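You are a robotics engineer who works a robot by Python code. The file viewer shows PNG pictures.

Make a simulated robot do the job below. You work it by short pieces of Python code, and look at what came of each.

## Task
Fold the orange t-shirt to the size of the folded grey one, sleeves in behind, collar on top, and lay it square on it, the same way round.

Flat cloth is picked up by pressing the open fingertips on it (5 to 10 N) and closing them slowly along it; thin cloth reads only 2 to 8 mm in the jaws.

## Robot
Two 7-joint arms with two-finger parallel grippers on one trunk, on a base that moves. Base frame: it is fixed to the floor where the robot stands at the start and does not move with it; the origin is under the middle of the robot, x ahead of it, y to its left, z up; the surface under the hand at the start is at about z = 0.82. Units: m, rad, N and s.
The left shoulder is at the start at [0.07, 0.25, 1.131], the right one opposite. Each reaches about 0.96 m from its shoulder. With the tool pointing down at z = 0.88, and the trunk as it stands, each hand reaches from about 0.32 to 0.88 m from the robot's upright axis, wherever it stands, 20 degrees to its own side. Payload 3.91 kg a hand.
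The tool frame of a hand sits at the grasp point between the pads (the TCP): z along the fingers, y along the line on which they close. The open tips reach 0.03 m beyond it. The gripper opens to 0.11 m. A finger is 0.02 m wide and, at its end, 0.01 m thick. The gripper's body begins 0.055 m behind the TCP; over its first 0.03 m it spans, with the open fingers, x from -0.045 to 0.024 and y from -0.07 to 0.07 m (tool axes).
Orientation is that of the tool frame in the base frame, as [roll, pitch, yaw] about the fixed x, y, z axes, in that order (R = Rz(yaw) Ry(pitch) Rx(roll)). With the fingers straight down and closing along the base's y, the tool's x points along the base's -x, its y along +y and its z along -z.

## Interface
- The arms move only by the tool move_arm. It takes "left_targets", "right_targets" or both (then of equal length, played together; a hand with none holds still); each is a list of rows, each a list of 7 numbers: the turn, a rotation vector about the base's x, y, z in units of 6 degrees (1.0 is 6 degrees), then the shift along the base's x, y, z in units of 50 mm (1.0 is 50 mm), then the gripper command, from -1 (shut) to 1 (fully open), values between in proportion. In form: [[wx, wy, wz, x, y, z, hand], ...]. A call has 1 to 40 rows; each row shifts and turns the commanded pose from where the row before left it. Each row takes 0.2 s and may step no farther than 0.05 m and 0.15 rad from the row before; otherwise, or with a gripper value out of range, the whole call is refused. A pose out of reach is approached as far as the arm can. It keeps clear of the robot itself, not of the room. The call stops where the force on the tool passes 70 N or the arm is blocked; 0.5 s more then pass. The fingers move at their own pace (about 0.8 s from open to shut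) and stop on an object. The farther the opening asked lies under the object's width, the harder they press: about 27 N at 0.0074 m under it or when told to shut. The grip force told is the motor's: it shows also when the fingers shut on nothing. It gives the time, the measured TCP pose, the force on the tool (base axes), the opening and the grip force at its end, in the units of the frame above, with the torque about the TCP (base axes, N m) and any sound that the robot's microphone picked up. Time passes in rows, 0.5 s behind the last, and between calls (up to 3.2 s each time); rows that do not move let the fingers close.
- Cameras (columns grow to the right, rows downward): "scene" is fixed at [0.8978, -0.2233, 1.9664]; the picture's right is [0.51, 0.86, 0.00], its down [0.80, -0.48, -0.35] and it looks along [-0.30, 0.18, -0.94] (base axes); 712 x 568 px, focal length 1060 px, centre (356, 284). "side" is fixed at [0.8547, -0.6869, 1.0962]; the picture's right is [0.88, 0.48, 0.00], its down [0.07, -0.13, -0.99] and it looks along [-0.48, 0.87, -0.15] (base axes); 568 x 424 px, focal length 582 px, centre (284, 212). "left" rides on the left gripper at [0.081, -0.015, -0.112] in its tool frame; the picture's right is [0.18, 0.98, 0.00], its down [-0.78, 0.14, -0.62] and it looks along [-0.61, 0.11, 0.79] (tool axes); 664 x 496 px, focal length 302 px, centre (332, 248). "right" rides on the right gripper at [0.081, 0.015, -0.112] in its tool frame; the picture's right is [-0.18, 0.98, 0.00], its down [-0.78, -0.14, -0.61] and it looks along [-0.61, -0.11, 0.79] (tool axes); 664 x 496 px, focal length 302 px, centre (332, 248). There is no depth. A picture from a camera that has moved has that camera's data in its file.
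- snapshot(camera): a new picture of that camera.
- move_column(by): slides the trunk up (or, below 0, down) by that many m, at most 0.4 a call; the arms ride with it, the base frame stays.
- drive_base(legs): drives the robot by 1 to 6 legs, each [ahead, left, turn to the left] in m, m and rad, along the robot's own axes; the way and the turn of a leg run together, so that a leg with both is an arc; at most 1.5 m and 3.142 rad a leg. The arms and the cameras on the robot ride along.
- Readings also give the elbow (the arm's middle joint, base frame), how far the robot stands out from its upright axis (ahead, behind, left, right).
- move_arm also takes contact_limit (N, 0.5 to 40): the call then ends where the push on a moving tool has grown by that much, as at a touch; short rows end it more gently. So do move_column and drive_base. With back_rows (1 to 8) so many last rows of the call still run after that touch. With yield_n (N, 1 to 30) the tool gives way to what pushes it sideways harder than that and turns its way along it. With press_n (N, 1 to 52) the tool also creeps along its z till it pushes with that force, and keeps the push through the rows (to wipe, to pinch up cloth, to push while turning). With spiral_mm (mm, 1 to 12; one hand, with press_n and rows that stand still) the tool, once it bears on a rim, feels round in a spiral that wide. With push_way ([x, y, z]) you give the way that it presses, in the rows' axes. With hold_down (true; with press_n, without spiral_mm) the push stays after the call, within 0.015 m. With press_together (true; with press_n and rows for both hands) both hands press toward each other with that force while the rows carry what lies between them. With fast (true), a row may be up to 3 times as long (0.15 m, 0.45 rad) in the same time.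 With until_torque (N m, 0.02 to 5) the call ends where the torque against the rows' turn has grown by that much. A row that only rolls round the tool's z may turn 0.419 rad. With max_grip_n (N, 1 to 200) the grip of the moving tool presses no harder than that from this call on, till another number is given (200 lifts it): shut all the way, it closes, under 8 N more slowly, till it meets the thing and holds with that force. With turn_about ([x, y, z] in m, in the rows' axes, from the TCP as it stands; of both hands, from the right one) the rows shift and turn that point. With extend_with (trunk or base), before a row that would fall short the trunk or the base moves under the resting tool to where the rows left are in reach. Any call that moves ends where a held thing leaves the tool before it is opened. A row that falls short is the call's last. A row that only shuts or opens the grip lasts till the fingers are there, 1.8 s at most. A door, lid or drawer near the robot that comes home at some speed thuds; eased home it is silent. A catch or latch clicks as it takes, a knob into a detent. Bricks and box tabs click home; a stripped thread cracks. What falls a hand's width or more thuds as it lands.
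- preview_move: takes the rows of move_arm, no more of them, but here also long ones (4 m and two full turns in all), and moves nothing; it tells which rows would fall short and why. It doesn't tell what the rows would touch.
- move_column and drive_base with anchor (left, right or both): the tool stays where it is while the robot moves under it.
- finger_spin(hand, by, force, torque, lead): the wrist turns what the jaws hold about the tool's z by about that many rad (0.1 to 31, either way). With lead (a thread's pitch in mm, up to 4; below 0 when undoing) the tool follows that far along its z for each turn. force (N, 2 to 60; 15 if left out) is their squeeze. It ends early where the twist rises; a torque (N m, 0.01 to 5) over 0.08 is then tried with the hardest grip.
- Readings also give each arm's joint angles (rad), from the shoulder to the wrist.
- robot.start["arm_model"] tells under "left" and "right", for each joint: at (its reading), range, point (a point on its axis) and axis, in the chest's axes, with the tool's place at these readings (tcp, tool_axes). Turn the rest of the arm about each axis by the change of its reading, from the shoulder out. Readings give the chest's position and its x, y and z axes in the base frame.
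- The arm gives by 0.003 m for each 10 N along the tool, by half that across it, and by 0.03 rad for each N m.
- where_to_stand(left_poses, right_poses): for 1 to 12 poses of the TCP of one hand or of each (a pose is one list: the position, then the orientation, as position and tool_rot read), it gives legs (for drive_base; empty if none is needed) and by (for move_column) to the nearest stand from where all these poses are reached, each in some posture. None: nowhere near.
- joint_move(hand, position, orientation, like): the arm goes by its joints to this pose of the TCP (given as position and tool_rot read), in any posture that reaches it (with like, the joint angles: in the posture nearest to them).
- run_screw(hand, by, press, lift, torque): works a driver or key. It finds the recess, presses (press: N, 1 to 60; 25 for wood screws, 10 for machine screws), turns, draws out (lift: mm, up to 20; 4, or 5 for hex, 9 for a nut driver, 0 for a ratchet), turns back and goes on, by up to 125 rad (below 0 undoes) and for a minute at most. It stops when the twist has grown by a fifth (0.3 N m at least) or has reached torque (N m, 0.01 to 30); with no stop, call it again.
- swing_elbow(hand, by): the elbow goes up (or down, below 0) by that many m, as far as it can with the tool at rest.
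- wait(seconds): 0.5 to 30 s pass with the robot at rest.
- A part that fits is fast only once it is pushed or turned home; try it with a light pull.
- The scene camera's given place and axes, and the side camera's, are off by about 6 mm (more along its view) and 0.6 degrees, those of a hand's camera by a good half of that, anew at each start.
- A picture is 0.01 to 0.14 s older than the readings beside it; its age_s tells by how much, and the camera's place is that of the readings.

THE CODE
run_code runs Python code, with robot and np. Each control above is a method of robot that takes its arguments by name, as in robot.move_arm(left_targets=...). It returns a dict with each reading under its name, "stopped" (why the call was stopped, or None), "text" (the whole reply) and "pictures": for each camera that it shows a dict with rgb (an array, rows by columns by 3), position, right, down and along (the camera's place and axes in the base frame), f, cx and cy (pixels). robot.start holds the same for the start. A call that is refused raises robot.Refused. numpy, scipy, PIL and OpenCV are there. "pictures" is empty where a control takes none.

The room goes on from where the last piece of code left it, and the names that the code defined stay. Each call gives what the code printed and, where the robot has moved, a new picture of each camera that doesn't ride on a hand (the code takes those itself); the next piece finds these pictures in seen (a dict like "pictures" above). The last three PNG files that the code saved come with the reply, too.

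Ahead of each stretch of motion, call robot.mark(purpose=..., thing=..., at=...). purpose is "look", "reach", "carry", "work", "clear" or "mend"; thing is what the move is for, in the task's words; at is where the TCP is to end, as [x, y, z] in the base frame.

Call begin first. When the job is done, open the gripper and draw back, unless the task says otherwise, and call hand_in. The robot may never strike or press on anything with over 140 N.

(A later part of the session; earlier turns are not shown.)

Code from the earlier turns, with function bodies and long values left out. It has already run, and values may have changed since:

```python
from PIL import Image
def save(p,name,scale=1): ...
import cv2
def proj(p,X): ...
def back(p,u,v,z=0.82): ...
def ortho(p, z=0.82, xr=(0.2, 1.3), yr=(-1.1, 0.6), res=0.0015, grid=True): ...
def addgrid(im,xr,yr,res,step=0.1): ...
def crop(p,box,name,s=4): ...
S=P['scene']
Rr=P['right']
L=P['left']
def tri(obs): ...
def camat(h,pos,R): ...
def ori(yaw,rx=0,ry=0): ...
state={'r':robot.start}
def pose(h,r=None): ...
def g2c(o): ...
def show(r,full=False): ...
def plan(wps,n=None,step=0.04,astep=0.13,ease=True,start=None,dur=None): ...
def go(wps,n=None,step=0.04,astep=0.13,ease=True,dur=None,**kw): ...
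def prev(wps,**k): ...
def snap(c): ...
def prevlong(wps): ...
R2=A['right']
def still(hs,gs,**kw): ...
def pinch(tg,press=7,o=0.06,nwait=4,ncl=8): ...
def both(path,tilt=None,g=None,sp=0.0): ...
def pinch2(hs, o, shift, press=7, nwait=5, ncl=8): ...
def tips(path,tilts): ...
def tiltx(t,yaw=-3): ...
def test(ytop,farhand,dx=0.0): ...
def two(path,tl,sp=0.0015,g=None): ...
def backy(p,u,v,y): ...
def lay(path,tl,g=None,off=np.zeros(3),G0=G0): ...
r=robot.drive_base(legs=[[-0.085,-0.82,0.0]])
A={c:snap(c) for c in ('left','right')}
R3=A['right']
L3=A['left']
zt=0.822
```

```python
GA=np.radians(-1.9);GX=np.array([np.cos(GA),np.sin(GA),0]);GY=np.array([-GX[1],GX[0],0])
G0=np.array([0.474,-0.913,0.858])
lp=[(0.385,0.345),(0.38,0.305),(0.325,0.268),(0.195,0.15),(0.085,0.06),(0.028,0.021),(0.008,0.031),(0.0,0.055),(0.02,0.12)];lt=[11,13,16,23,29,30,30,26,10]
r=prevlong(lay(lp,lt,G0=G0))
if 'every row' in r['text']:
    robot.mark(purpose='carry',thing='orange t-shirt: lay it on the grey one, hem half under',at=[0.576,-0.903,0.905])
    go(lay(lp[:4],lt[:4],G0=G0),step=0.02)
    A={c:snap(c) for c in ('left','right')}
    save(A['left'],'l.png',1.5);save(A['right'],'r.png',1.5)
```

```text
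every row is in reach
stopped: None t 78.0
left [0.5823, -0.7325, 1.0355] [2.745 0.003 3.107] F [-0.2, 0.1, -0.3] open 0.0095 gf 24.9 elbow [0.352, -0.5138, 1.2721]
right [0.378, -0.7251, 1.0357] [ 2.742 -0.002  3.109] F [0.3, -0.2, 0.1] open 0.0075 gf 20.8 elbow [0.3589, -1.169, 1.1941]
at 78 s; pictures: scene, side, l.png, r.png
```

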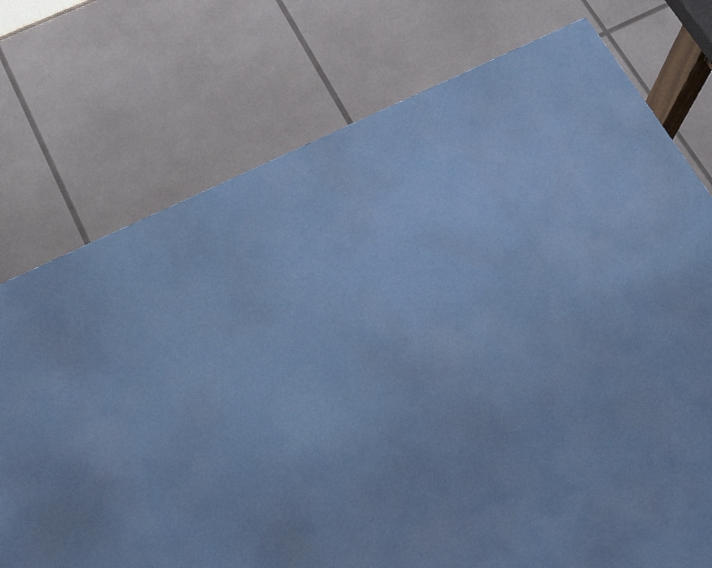

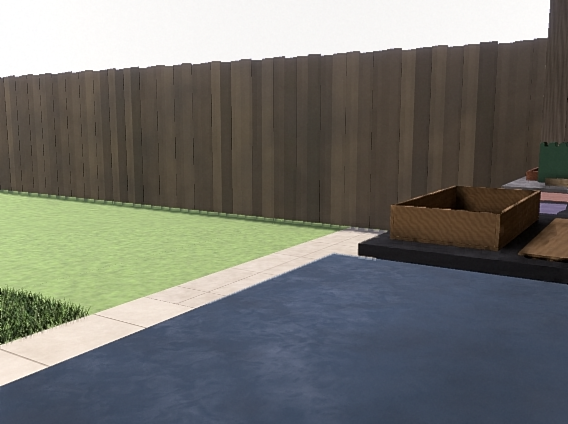

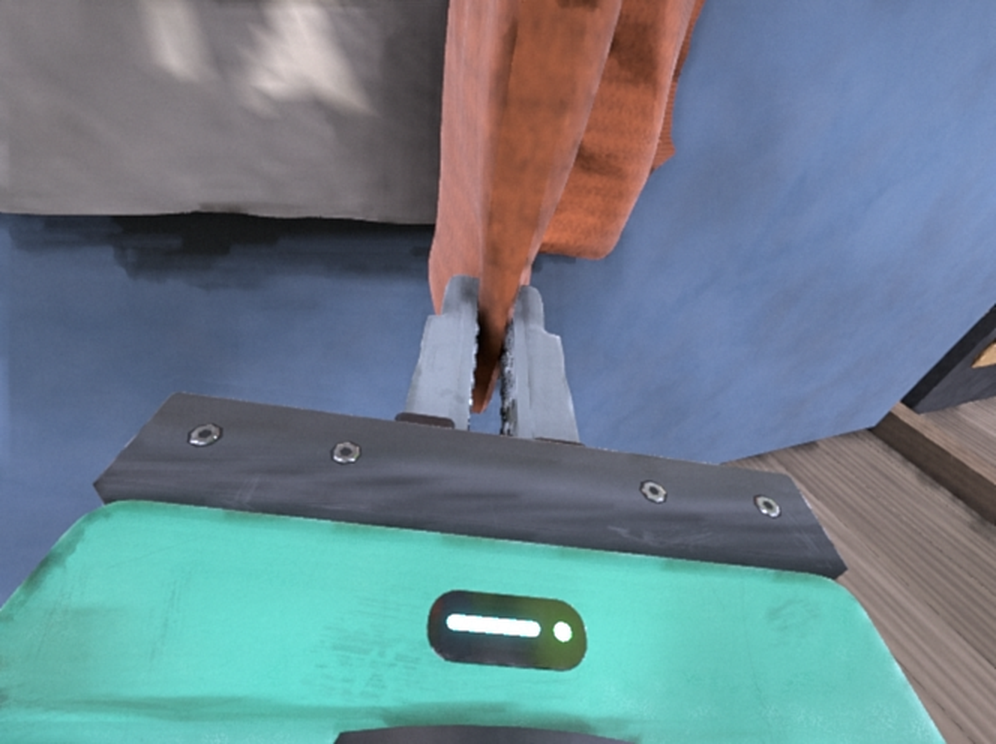

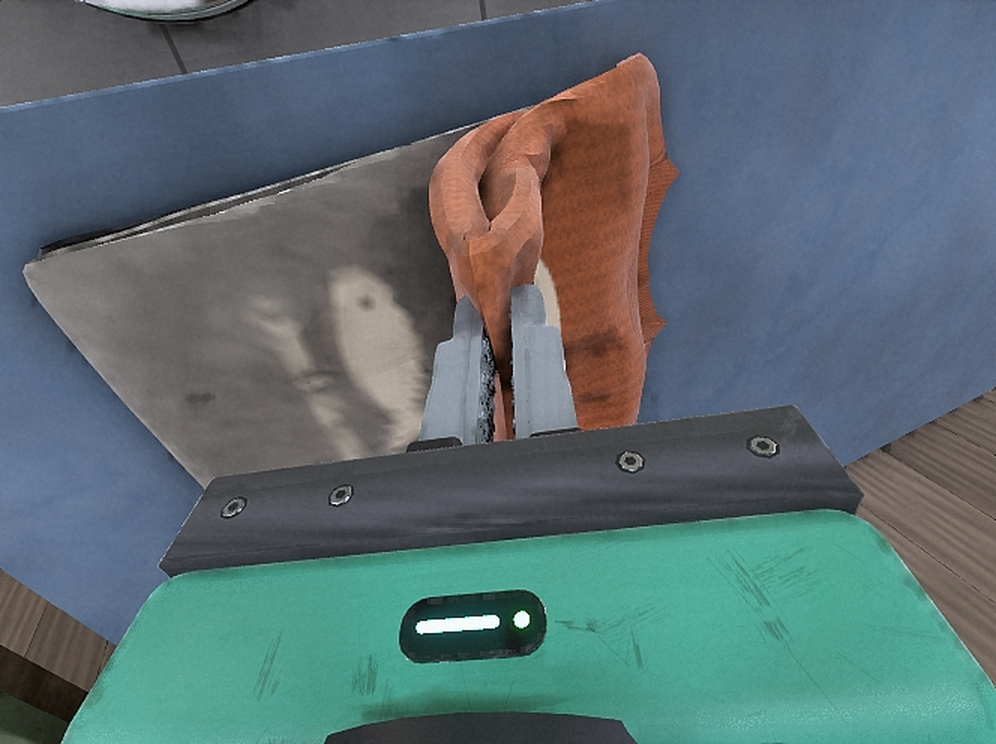

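```python
R4=A['right'];L4=A['left']
print('grey botN',tri([(R3,(109/1.5,182/1.5)),(R4,(22/1.5,268/1.5))]),tri([(R2,(436/1.5,384/1.5)),(R4,(22/1.5,268/1.5))]),back(R4,22/1.5,268/1.5,0.858),'eye',tri([(R3,(296/1.5,222/1.5)),(R4,(365/1.5,302/1.5))]),tri([(R2,(464/1.5,321/1.5)),(R4,(365/1.5,302/1.5))]))
print('grey near edge',back(R4,440/1.5,137/1.5,0.855),'far edge',back(L4,430/1.5,224/1.5,0.855),back(L4,0,212/1.5,0.855))
print('collar far tip',tri([(R4,(665/1.5,323/1.5)),(L4,(675/1.5,153/1.5))]))
for z in (0.83,0.85,0.87): print(z,'tipN',back(R4,678/1.5,172/1.5,z)[:2],'tipF',back(R4,665/1.5,323/1.5,z)[:2],back(L4,675/1.5,153/1.5,z)[:2],'shN',back(R4,642/1.5,53/1.5,z+0.02)[:2],'shF',back(L4,605/1.5,259/1.5,z+0.02)[:2])
crop(R4,(260,20,480,300),'a.png',3.5)
```

```text
grey botN [ 0.3413 -0.8991  0.8623] [ 0.3403 -0.8985  0.8626] [ 0.3432 -0.9025  0.858 ] eye [ 0.426  -0.7586  0.8522] [ 0.4221 -0.7583  0.8604]
grey near edge [ 0.3458 -0.68    0.855 ] far edge [ 0.6133 -0.7005  0.855 ] [ 0.6054 -0.907   0.855 ]
collar far tip [ 0.565  -0.5048  0.8407]
0.83 tipN [ 0.429  -0.4862] tipF [ 0.5743 -0.4964] [ 0.5675 -0.4942] shN [ 0.3366 -0.5345] shF [ 0.6471 -0.5469]
0.85 tipN [ 0.4205 -0.5031] tipF [ 0.5565 -0.5127] [ 0.5629 -0.5134] shN [ 0.3338 -0.5493] shF [ 0.6366 -0.5638]
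0.87 tipN [ 0.412  -0.5201] tipF [ 0.5388 -0.529 ] [ 0.5583 -0.5327] shN [ 0.331  -0.5641] shF [ 0.626  -0.5807]
at 78 s; pictures: a.png
```

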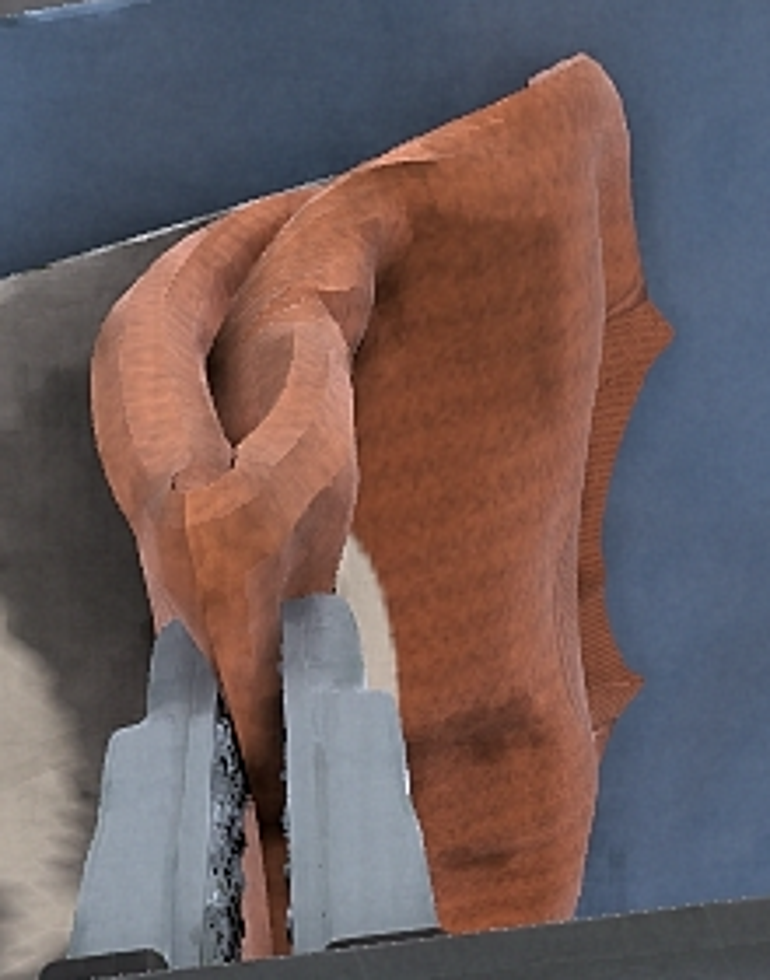

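```python
go(lay(lp[4:6],lt[4:6],G0=G0),step=0.018)
A={c:snap(c) for c in ('left','right')}
save(A['left'],'l.png',1.5);save(A['right'],'r.png',1.5)
```

```text
stopped: None t 82.0
left [0.5758, -0.9032, 0.9045] [2.62  0.    3.108] F [0.2, 0.4, 0.1] open 0.0095 gf 25.4 elbow [0.355, -0.7071, 1.1629]
right [0.3725, -0.8978, 0.904] [2.616 0.007 3.107] F [0.4, 0.7, 0.8] open 0.0075 gf 20.4 elbow [0.2598, -1.346, 1.0999]
at 82 s; pictures: scene, side, l.png, r.png
```

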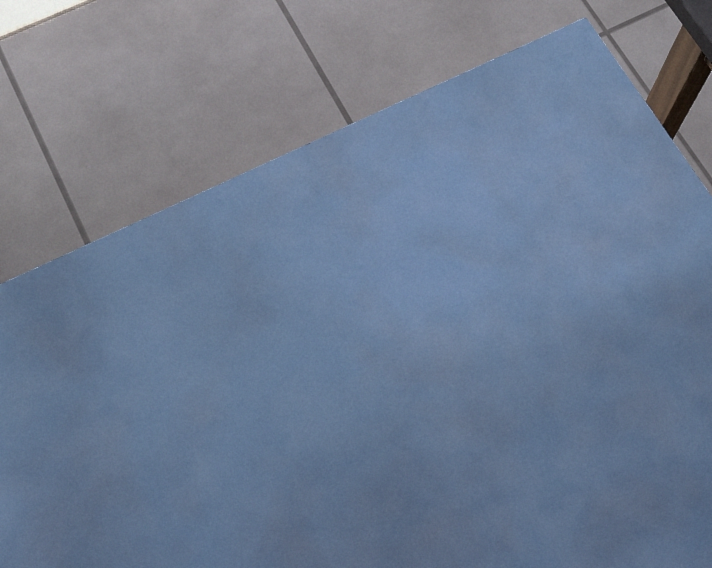

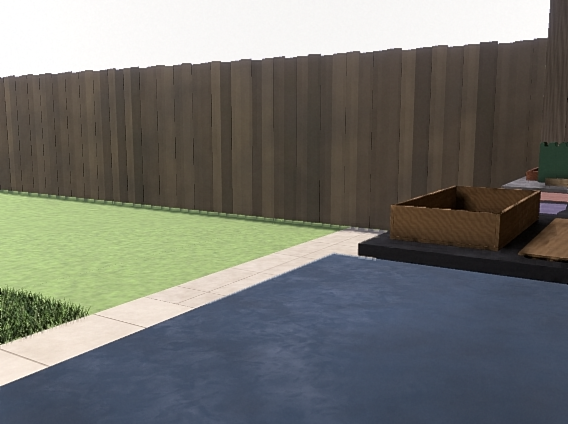

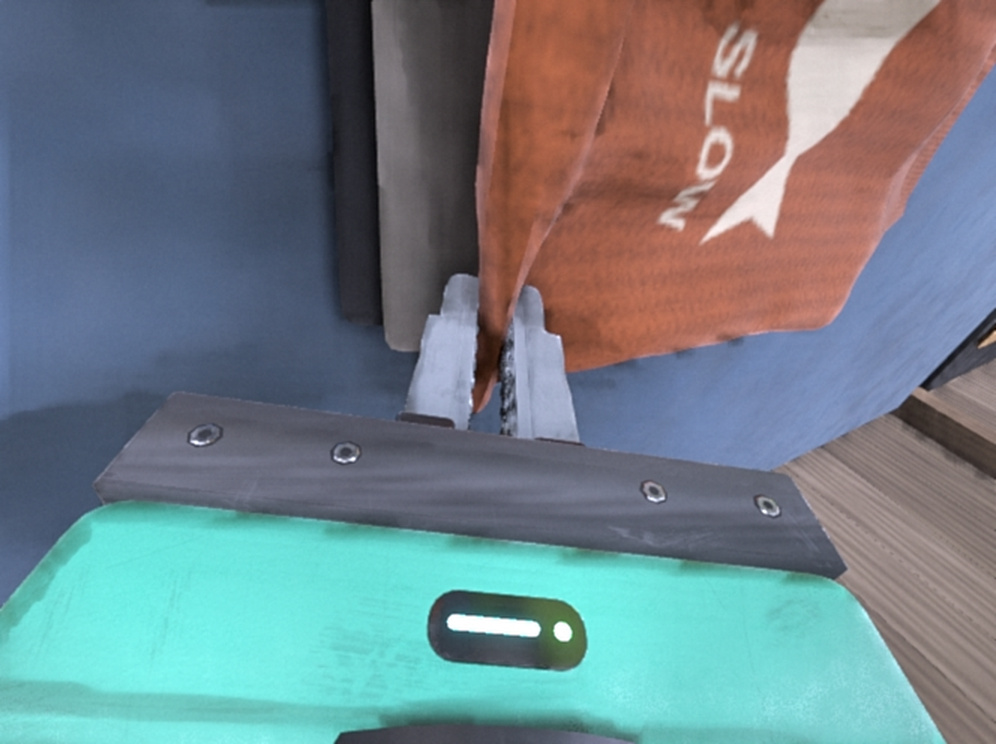

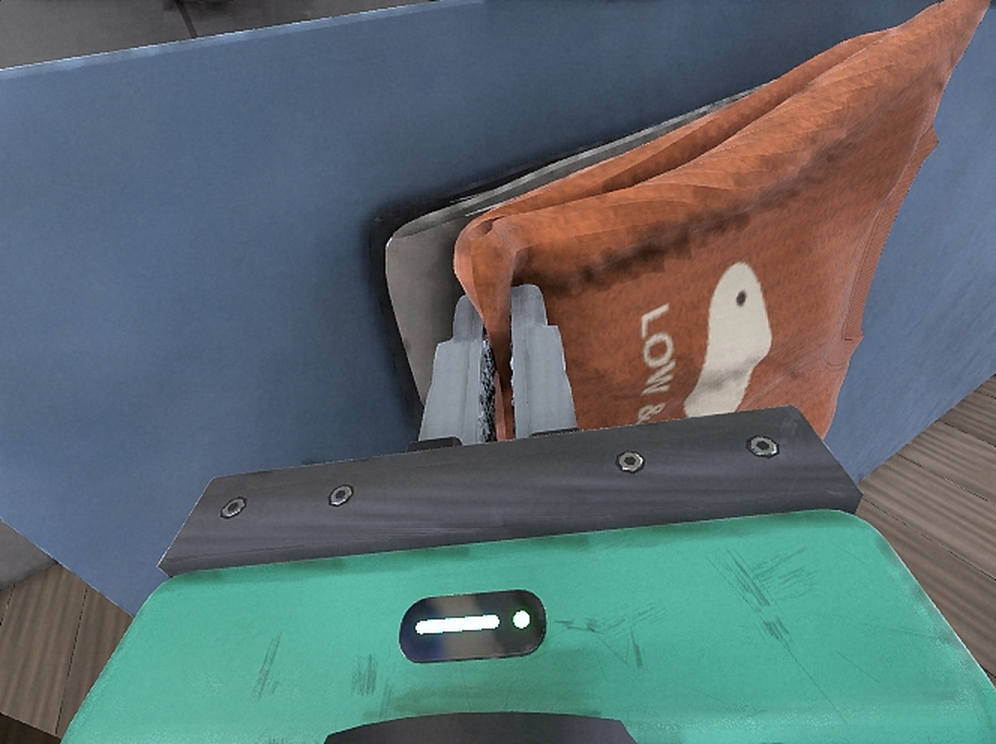

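```python
R5=A['right'];L5=A['left']
print('grey botN',tri([(R4,(22/1.5,268/1.5)),(R5,(386/1.5,238/1.5))]),back(R5,386/1.5,238/1.5,0.86),'base',back(R5,369/1.5,220/1.5,0.822))
print('grey botF',back(L5,385/1.5,349/1.5,0.86),'base',back(L5,338/1.5,320/1.5,0.822),'edge',back(L5,373/1.5,0,0.86),back(L5,326/1.5,0,0.822))
print('collar far tip',tri([(R5,(863/1.5,337/1.5)),(L5,(903/1.5,213/1.5))]))
for z in (0.85,0.865,0.88): print(z,'tipN',back(R5,939/1.5,143/1.5,z)[:2],'tipF',back(R5,863/1.5,337/1.5,z)[:2],back(L5,903/1.5,213/1.5,z)[:2],'shF',back(L5,828/1.5,327/1.5,z+0.01)[:2],'edgeF',back(L5,570/1.5,372/1.5,z+0.01)[:2],'nearlow',back(R5,860/1.5,37/1.5,z)[:2])
print('tail',tri([(R5,(690/1.5,405/1.5)),(L5,(790/1.5,155/1.5))]))
crop(R5,(230,0,664,300),'a.png',2.6)
```

```text
grey botN [ 0.344  -0.9066  0.8498] [ 0.3398 -0.9086  0.86  ] base [ 0.3439 -0.9046  0.822 ]
grey botF [ 0.5978 -0.9234  0.86  ] base [ 0.6071 -0.9316  0.822 ] edge [ 0.4942 -0.9257  0.86  ] [ 0.4971 -0.9274  0.822 ]
collar far tip [ 0.5571 -0.5723  0.8722]
0.85 tipN [ 0.4307 -0.5075] tipF [ 0.599  -0.5153] [ 0.5697 -0.4973] shF [ 0.6687 -0.5157] edgeF [ 0.6373 -0.8211] nearlow [ 0.3406 -0.6403]
0.865 tipN [ 0.4171 -0.5485] tipF [ 0.5695 -0.5555] [ 0.5616 -0.5462] shF [ 0.6489 -0.5661] edgeF [ 0.621  -0.8376] nearlow [ 0.3356 -0.6687]
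0.88 tipN [ 0.4036 -0.5894] tipF [ 0.54   -0.5957] [ 0.5534 -0.595 ] shF [ 0.6291 -0.6166] edgeF [ 0.6047 -0.854 ] nearlow [ 0.3307 -0.697 ]
tail [ 0.5196 -0.754   0.8692]
at 82 s; pictures: a.png
```

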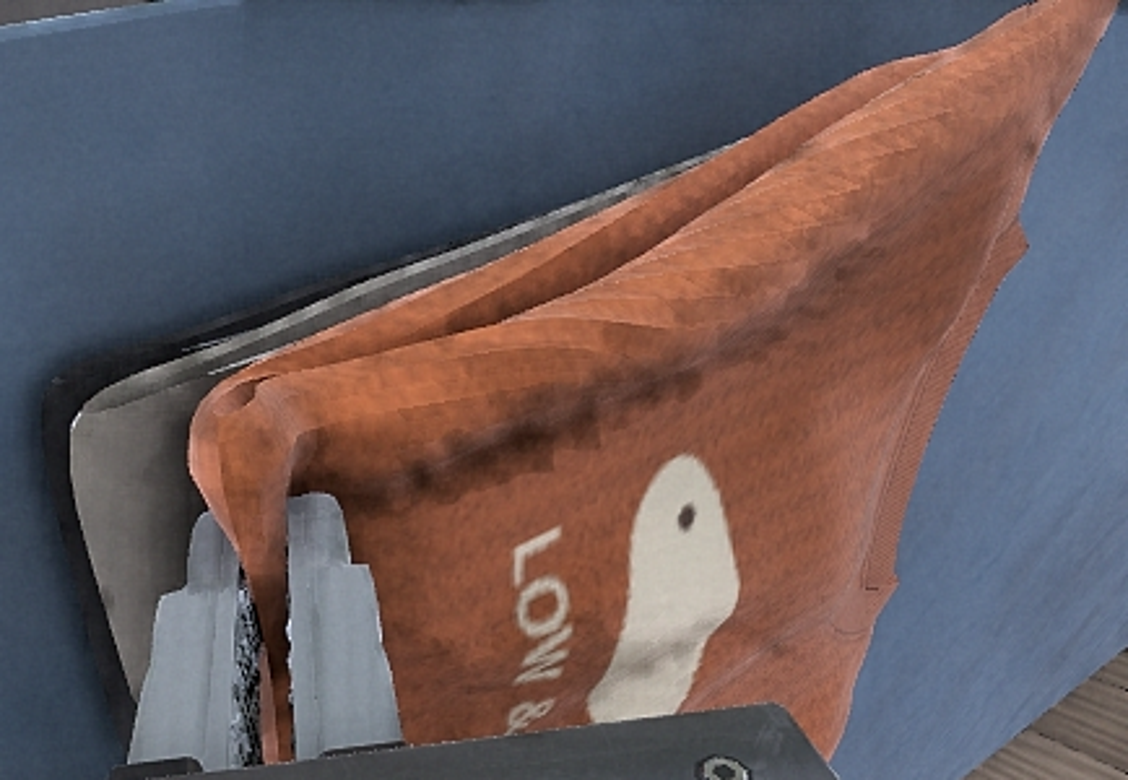

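```python
Wd=lay([(0.008,0.029),(-0.002,0.055),(0.03,0.13),(0.09,0.24)],[30,27,12,0],g=[0.032,0.036,0.06,0.09],G0=G0)
Wd['right'][-1]=(Wd['right'][-1][0]+np.array([0,0.0,0.0]),)+Wd['right'][-1][1:]
r=prevlong(Wd)
if 'every row' in r['text']:
    robot.mark(purpose='clear',thing='orange t-shirt, laid on the grey one',at=[float(x) for x in Wd['left'][-1][0]])
    still(['left','right'],[0.026,0.026])
    go(Wd,dur=[2,1.6,3,3.5],n=12)
    A={c:snap(c) for c in ('left','right')}
    save(A['left'],'l.png',1.5);save(A['right'],'r.png',1.5)
    Image.fromarray(ortho(A['right'],z=0.875,xr=(0.2,0.8),yr=(-1.1,-0.4),res=0.0007)).save('ro.png')
```

```text
every row is in reach
stopped: None t 83.8
left [0.5758, -0.9029, 0.9047] [2.618 0.    3.108] F [-0.2, -0.1, -0.2] open 0.0255 gf 0.0 elbow [0.3552, -0.706, 1.1628]
right [0.3724, -0.8963, 0.9047] [2.613 0.007 3.107] F [0.1, -0.2, 0.1] open 0.0255 gf 0.0 elbow [0.262, -1.3449, 1.1049]
stopped: None t 86.7
left [0.5788, -0.826, 1.128] [ 3.135 -0.002  3.107] F [-0.1, 0.1, -0.2] open 0.0895 gf 0.1 elbow [0.3518, -0.5331, 1.28]
right [0.3751, -0.8194, 1.1276] [-3.14  -0.005  3.105] F [0.0, -0.2, -0.1] open 0.0895 gf 0.1 elbow [0.327, -1.185, 1.2841]
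at 87 s; pictures: scene, side, l.png, r.png, ro.png
```

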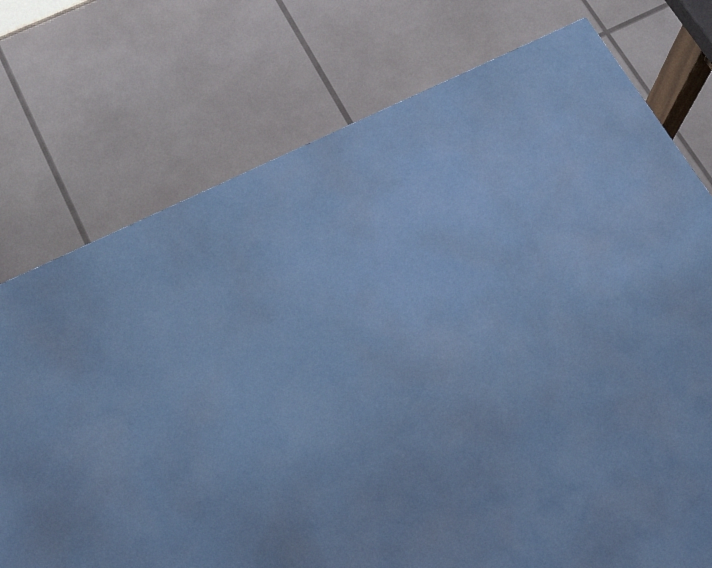

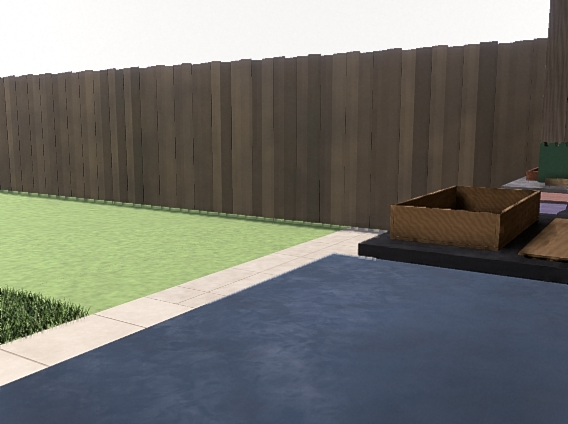

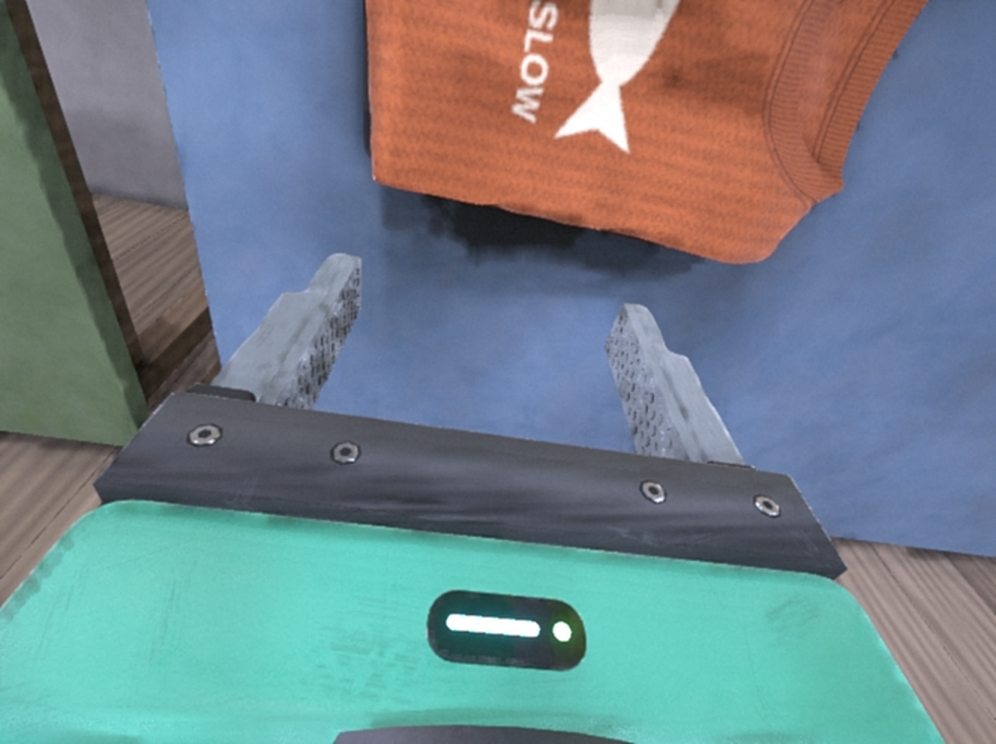

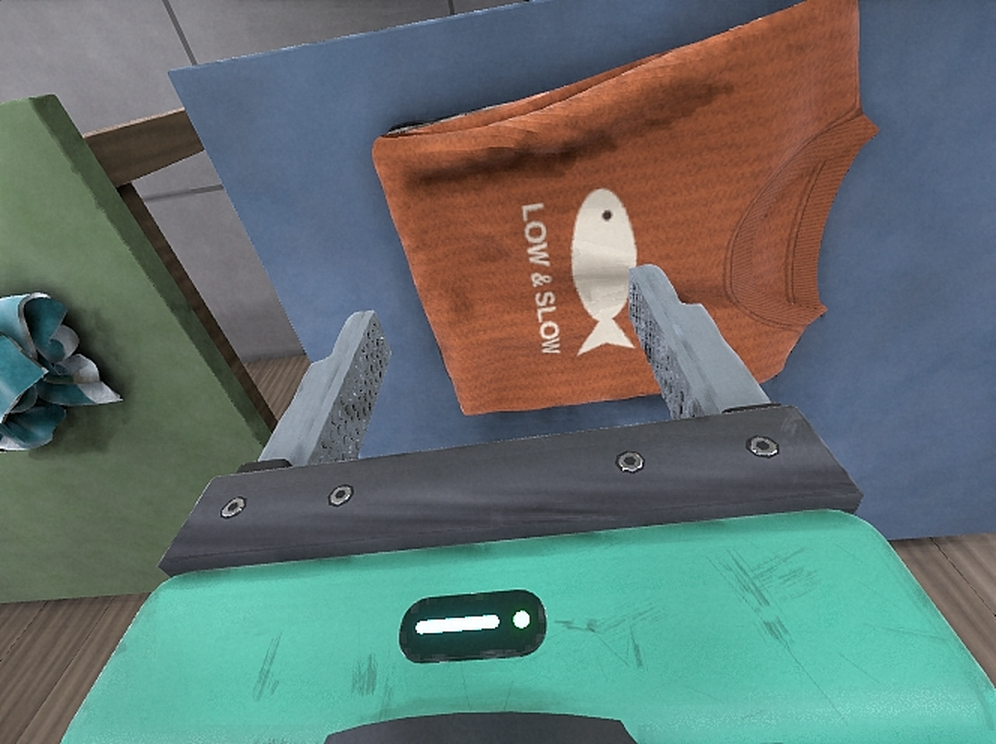

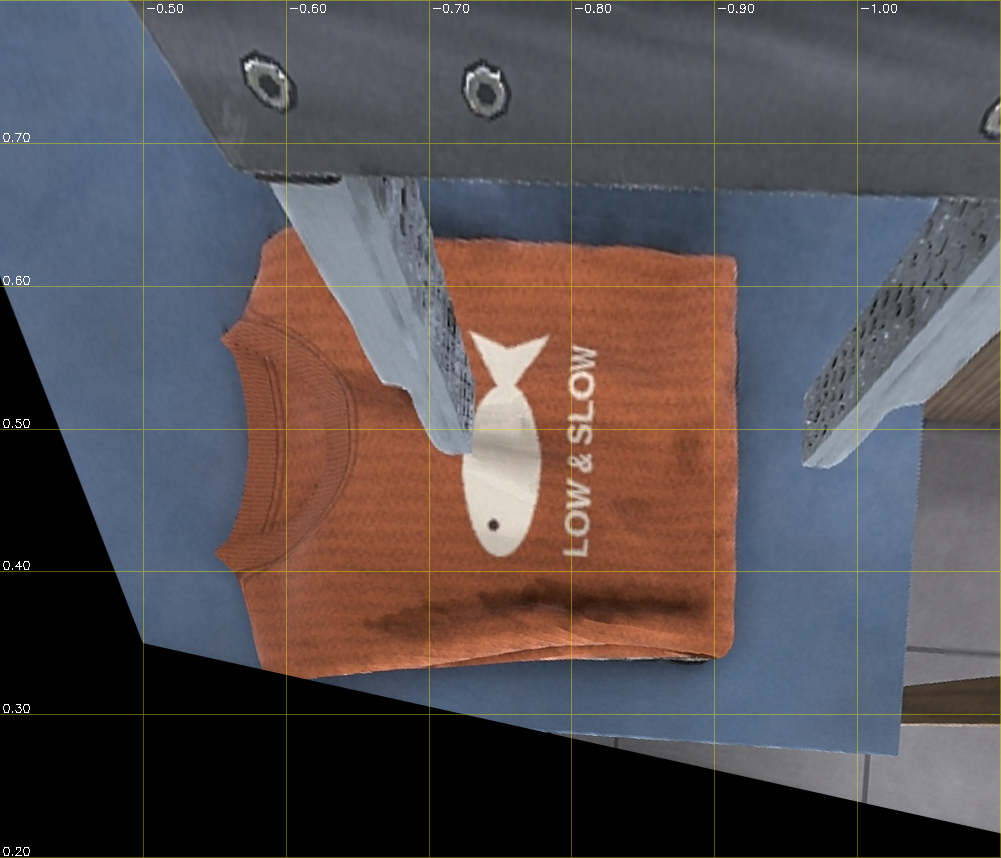

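```python
R6=A['right'];L6=A['left']
f=lambda u,v:(u/1.5,v/1.5)
for k,a,b in [('botF',(464,414),(374,179)),('collarF',(825,313),(843,187)),('tail1',(577,356),(555,137)),('tail2',(636,348),(628,153)),('shF',(781,372),(771,255))]:
    print(k,tri([(R6,f(*a)),(L6,f(*b))]))
print('collarN',tri([(R6,f(879,130)),(R5,f(939,143))]),'eye',tri([(R6,f(607,215)),(R5,f(741,298))]))
for z in (0.87,0.885,0.90):
    print(z,'L far edge',[back(L6,*f(*p),z)[:2] for p in [(374,179),(500,208),(630,235),(740,263),(771,255)]])
    print(z,'R near edge',[back(R6,*f(*p),z)[:2] for p in [(373,143),(500,105),(650,57),(750,20),(808,0),(860,0)]])
im=ortho(L6,z=0.88,xr=(0.2,0.8),yr=(-1.1,-0.4),res=0.0007,grid=False); im2=ortho(R6,z=0.88,xr=(0.2,0.8),yr=(-1.1,-0.4),res=0.0007,grid=False)
k=int((0.8-0.53)/0.0007); im[k:]=im2[k:]; im=addgrid(im,(0.2,0.8),(-1.1,-0.4),0.0007)
gp=np.array([(0.341,-0.904),(0.606,-0.921),(0.619,-0.600),(0.556,-0.558),(0.410,-0.554),(0.345,-0.595)])
cv2.polylines(im,[np.array([[(-0.4-y)/0.0007,(0.8-x)/0.0007] for x,y in gp]).astype(np.int32)],True,(0,255,255),1)
Image.fromarray(im).save('ro.png')
crop(R6,(230,0,600,200),'a.png',3.2)
```

```text
botF [ 0.5984 -0.9089  0.8981]
collarF [ 0.5576 -0.5639  0.8876]
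tail1 [ 0.5545 -0.786   0.8914]
tail2 [ 0.5575 -0.7315  0.8905]
shF [ 0.6135 -0.5954  0.8945]
collarN [ 0.4187 -0.5406  0.8621] eye [ 0.433  -0.7456  0.8774]
0.87 L far edge [array([ 0.6065, -0.9169]), array([ 0.6149, -0.8167]), array([ 0.6217, -0.7053]), array([ 0.6325, -0.6015]), array([ 0.6218, -0.5782])]
0.87 R near edge [array([ 0.3437, -0.9099]), array([ 0.3401, -0.8124]), array([ 0.3345, -0.7081]), array([ 0.3284, -0.6449]), array([ 0.3258, -0.6104]), array([ 0.3329, -0.5784])]
0.885 L far edge [array([ 0.6021, -0.9137]), array([ 0.6101, -0.8176]), array([ 0.6167, -0.7106]), array([ 0.627 , -0.6111]), array([ 0.6167, -0.5888])]
0.885 R near edge [array([ 0.3417, -0.9055]), array([ 0.3382, -0.812 ]), array([ 0.3329, -0.7119]), array([ 0.327 , -0.6513]), array([ 0.3246, -0.6182]), array([ 0.3314, -0.5875])]
0.9 L far edge [array([ 0.5976, -0.9105]), array([ 0.6053, -0.8185]), array([ 0.6116, -0.716 ]), array([ 0.6215, -0.6207]), array([ 0.6116, -0.5993])]
0.9 R near edge [array([ 0.3397, -0.9012]), array([ 0.3364, -0.8116]), array([ 0.3312, -0.7157]), array([ 0.3256, -0.6577]), array([ 0.3233, -0.6259]), array([ 0.3298, -0.5966])]
at 87 s; pictures: ro.png, a.png
```

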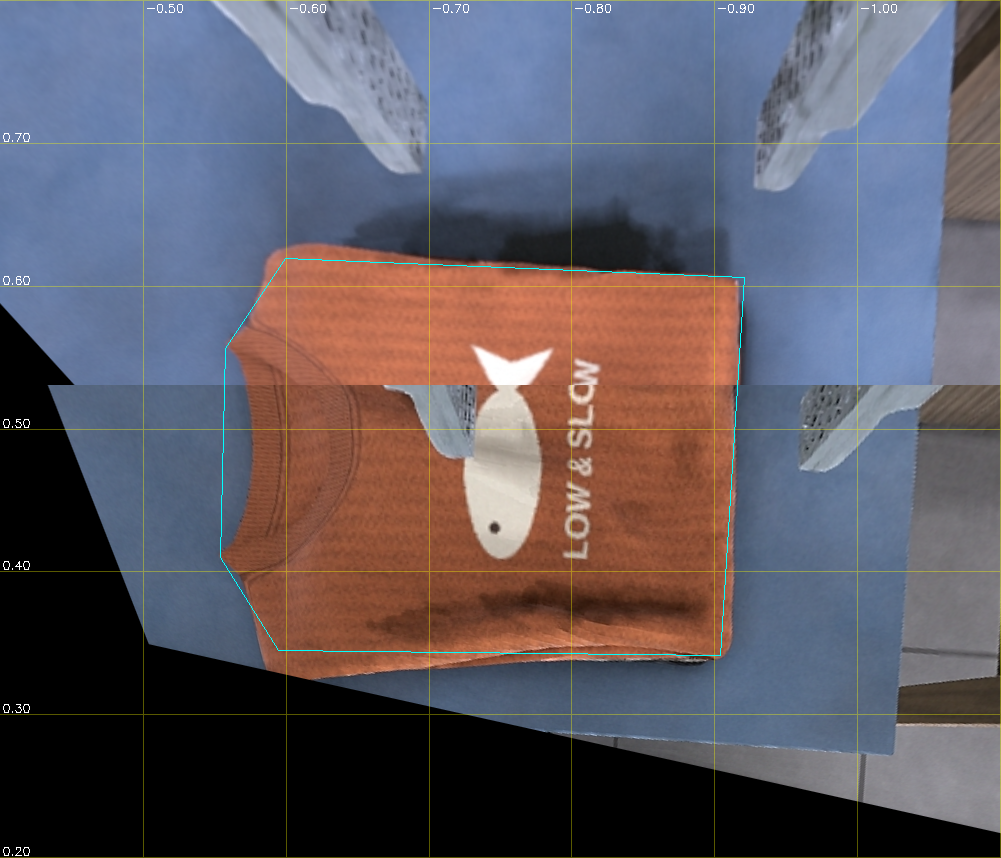

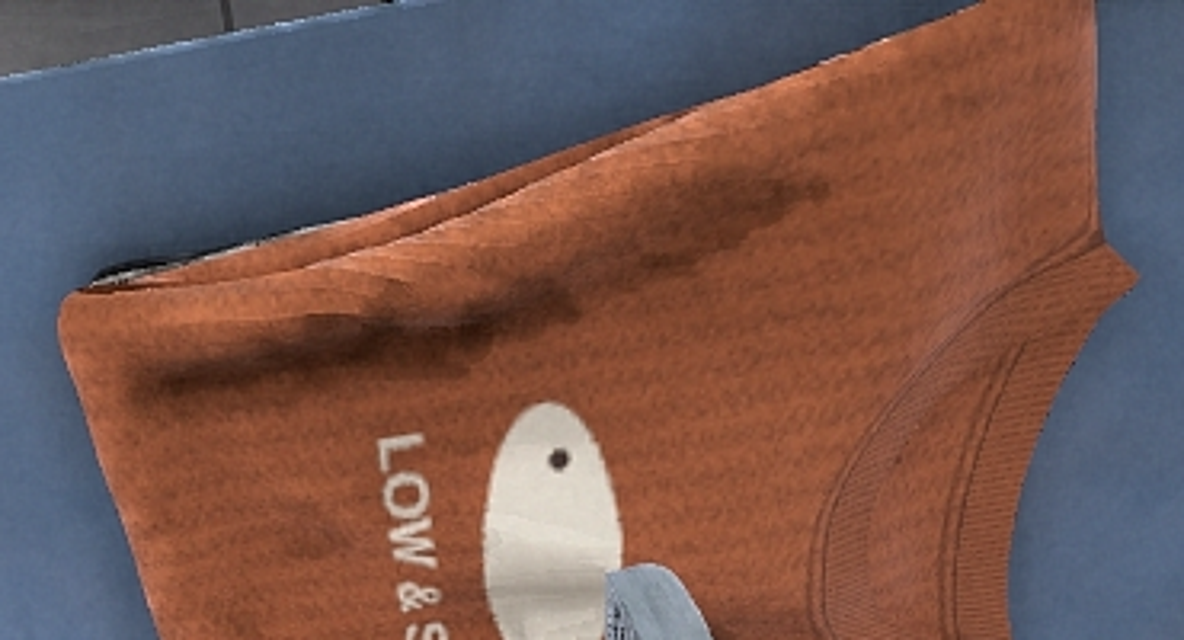

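```python
o=ori(-2)
Wd={'left':[((0.655,-0.66,0.99),o,0.06),((0.662,-0.645,0.93),o,0.05)],'right':[((0.298,-0.66,0.99),o,0.06),((0.292,-0.645,0.93),o,0.05)]}
W3={'left':Wd['left']+[((0.66,-0.645,0.893),o),((0.62,-0.645,0.893),o),((0.66,-0.645,0.90),o),((0.66,-0.66,1.05),o)],'right':Wd['right']+[((0.295,-0.645,0.893),o),((0.34,-0.645,0.893),o),((0.295,-0.645,0.9),o),((0.30,-0.70,1.05),o)]}
r=prevlong(W3)
if 'every row' in r['text']:
    robot.mark(purpose='reach',thing='orange t-shirt, its flared shoulders',at=[0.662,-0.645,0.893])
    go(Wd)
    A={c:snap(c) for c in ('left','right')}
    save(A['left'],'l.png',1.5);save(A['right'],'r.png',1.5)
```

```text
every row is in reach
stopped: None t 90.1
left [0.6626, -0.6452, 0.9303] [-3.142  0.     3.108] F [-0.4, -0.1, -0.4] open 0.0495 gf 0.0 elbow [0.3582, -0.4339, 1.172]
right [0.2925, -0.6459, 0.93] [-3.14   0.003  3.106] F [-0.2, 0.0, 0.4] open 0.049 gf 0.0 elbow [0.3639, -0.9978, 1.211]
at 90 s; pictures: scene, side, l.png, r.png
```

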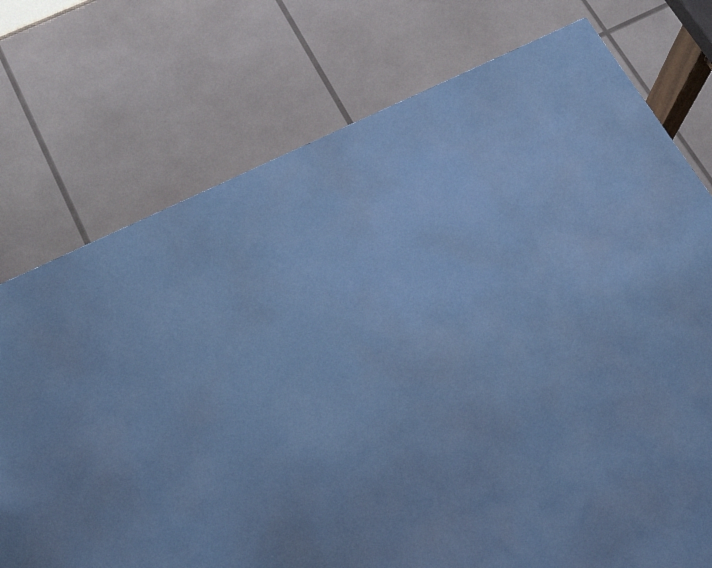

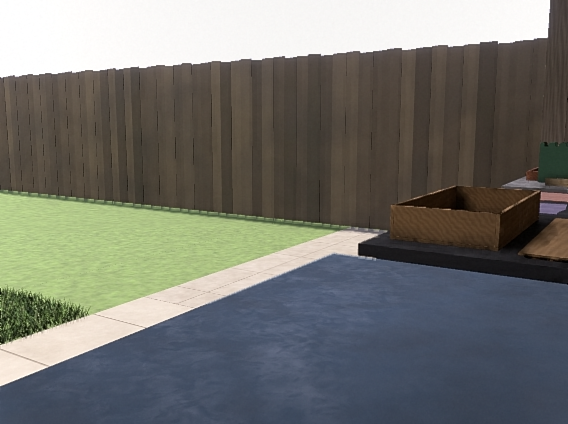

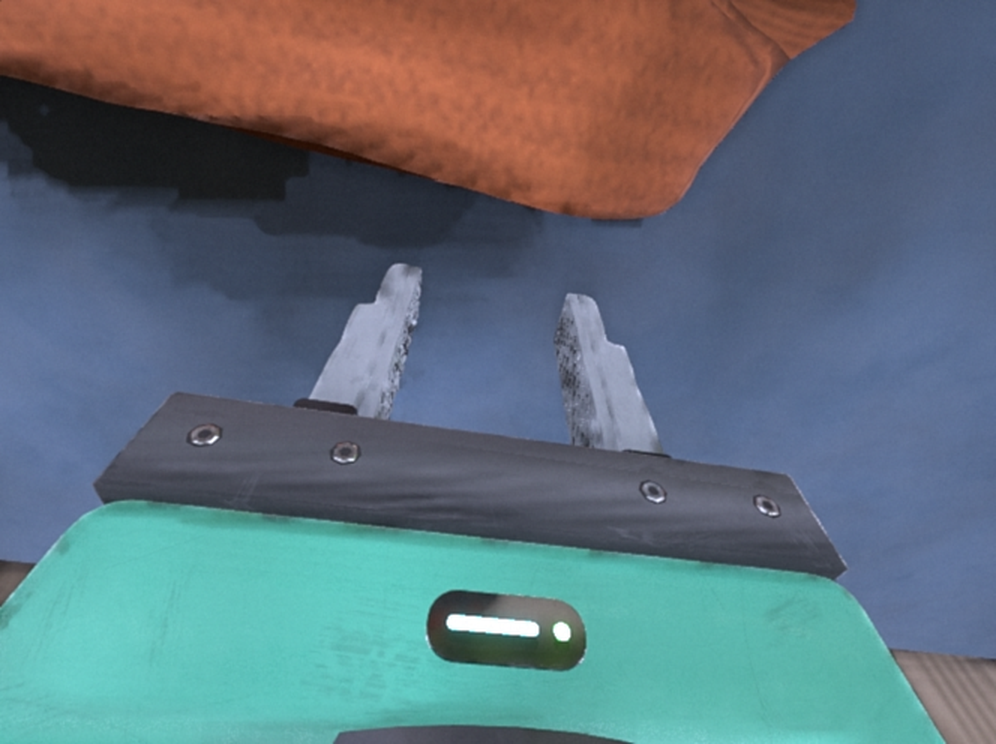

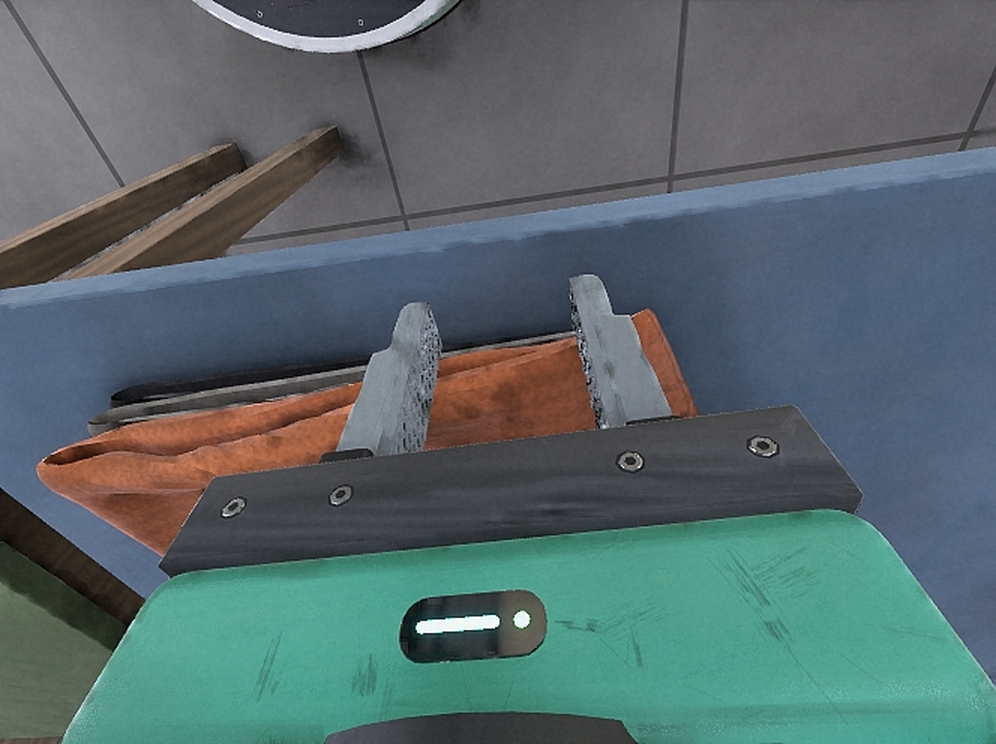

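```python
R7=A['right'];L7=A['left']
def backx(p,u,v,x):
    d=p['along']+(u-p['cx'])/p['f']*p['right']+(v-p['cy'])/p['f']*p['down']
    return p['position']+d*(x-p['position'][0])/d[0]
for x in (0.32,0.325,0.33,0.335): print('near shoulder',backx(R7,*f(648,310),x),'hem layer',backx(R7,*f(560,340),x),'roll',backx(R7,*f(480,375),x))
for x in (0.34,0.345): print('grey',backx(R7,*f(500,347),x),backx(R7,*f(300,393),x),backx(R7,*f(500,339),x))
print('bottom corner',tri([(R7,f(38,467)),(R6,f(373,143))]))
print('far sh',tri([(L7,f(668,208)),(L6,f(768,257))]),'collarF',tri([(L7,f(855,20)),(L6,f(843,187))]))
for z in (0.87,0.88,0.89): print([back(L7,*f(*p),z)[:2] for p in [(640,217),(570,216),(350,158),(0,76)]])
crop(R7,(0,170,520,380),'a.png',2.6)
```

```text
near shoulder [ 0.32   -0.5879  0.875 ] hem layer [ 0.32   -0.6265  0.8855] roll [ 0.32   -0.6603  0.8999]
near shoulder [ 0.325  -0.5861  0.8674] hem layer [ 0.325  -0.6264  0.8783] roll [ 0.325  -0.6617  0.8934]
near shoulder [ 0.33   -0.5842  0.8597] hem layer [ 0.33   -0.6263  0.8712] roll [ 0.33   -0.6631  0.8869]
near shoulder [ 0.335  -0.5823  0.8521] hem layer [ 0.335  -0.6262  0.864 ] roll [ 0.335  -0.6646  0.8804]
grey [ 0.34   -0.6563  0.8537] [ 0.34   -0.7631  0.8632] [ 0.34   -0.6563  0.8465]
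grey [ 0.345  -0.6574  0.8464] [ 0.345  -0.7683  0.8562] [ 0.345  -0.6573  0.8389]
bottom corner [ 0.3415 -0.9052  0.8862]
far sh [ 0.62   -0.5914  0.8861] collarF [ 0.5629 -0.5419  0.8578]
[array([ 0.6308, -0.5943]), array([ 0.6343, -0.6209]), array([ 0.6254, -0.7028]), array([ 0.6167, -0.8124])]
[array([ 0.6278, -0.5979]), array([ 0.6311, -0.6229]), array([ 0.6228, -0.7001]), array([ 0.6146, -0.8033])]
[array([ 0.6249, -0.6015]), array([ 0.6279, -0.625 ]), array([ 0.6201, -0.6974]), array([ 0.6124, -0.7943])]
at 90 s; pictures: a.png
```

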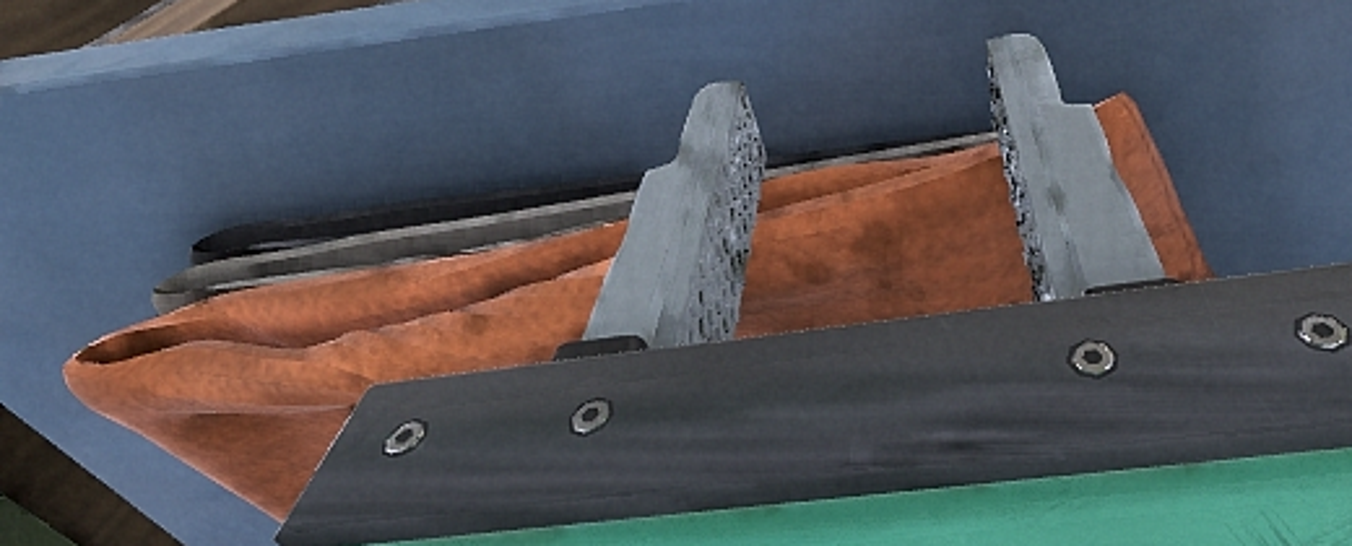

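```python
robot.mark(purpose='work',thing='orange t-shirt: pat the shoulders in square with the grey one',at=[0.622,-0.637,0.897])
go({'left':[((0.654,-0.638,0.897),o,0.04)],'right':[((0.298,-0.628,0.894),o,0.04)]},n=4,ease=False)
go({'left':[((0.622,-0.637,0.897),o,0.04)],'right':[((0.337,-0.629,0.894),o,0.04)]},n=8,contact_limit=5)
A={c:snap(c) for c in ('left','right')}
save(A['left'],'l.png',1.5);save(A['right'],'r.png',1.5)
```

```text
stopped: None t 91.2
left [0.6545, -0.6379, 0.8963] [-3.14  -0.002  3.108] F [-0.2, 0.3, 0.2] open 0.0405 gf 0.2 elbow [0.355, -0.4239, 1.1592]
right [0.2985, -0.6274, 0.8943] [-3.138 -0.007  3.107] F [-0.4, 0.0, 0.0] open 0.04 gf 0.0 elbow [0.364, -0.979, 1.1861]
stopped: None t 93.4
left [0.6218, -0.6378, 0.8979] [-3.14  -0.002  3.108] F [0.4, 0.8, 0.2] open 0.0405 gf 0.1 elbow [0.3439, -0.4002, 1.1681]
right [0.3366, -0.6294, 0.894] [3.142 0.004 3.106] F [-0.6, 0.0, 0.2] open 0.04 gf 0.1 elbow [0.3671, -0.9868, 1.183]
at 94 s; pictures: scene, side, l.png, r.png
```

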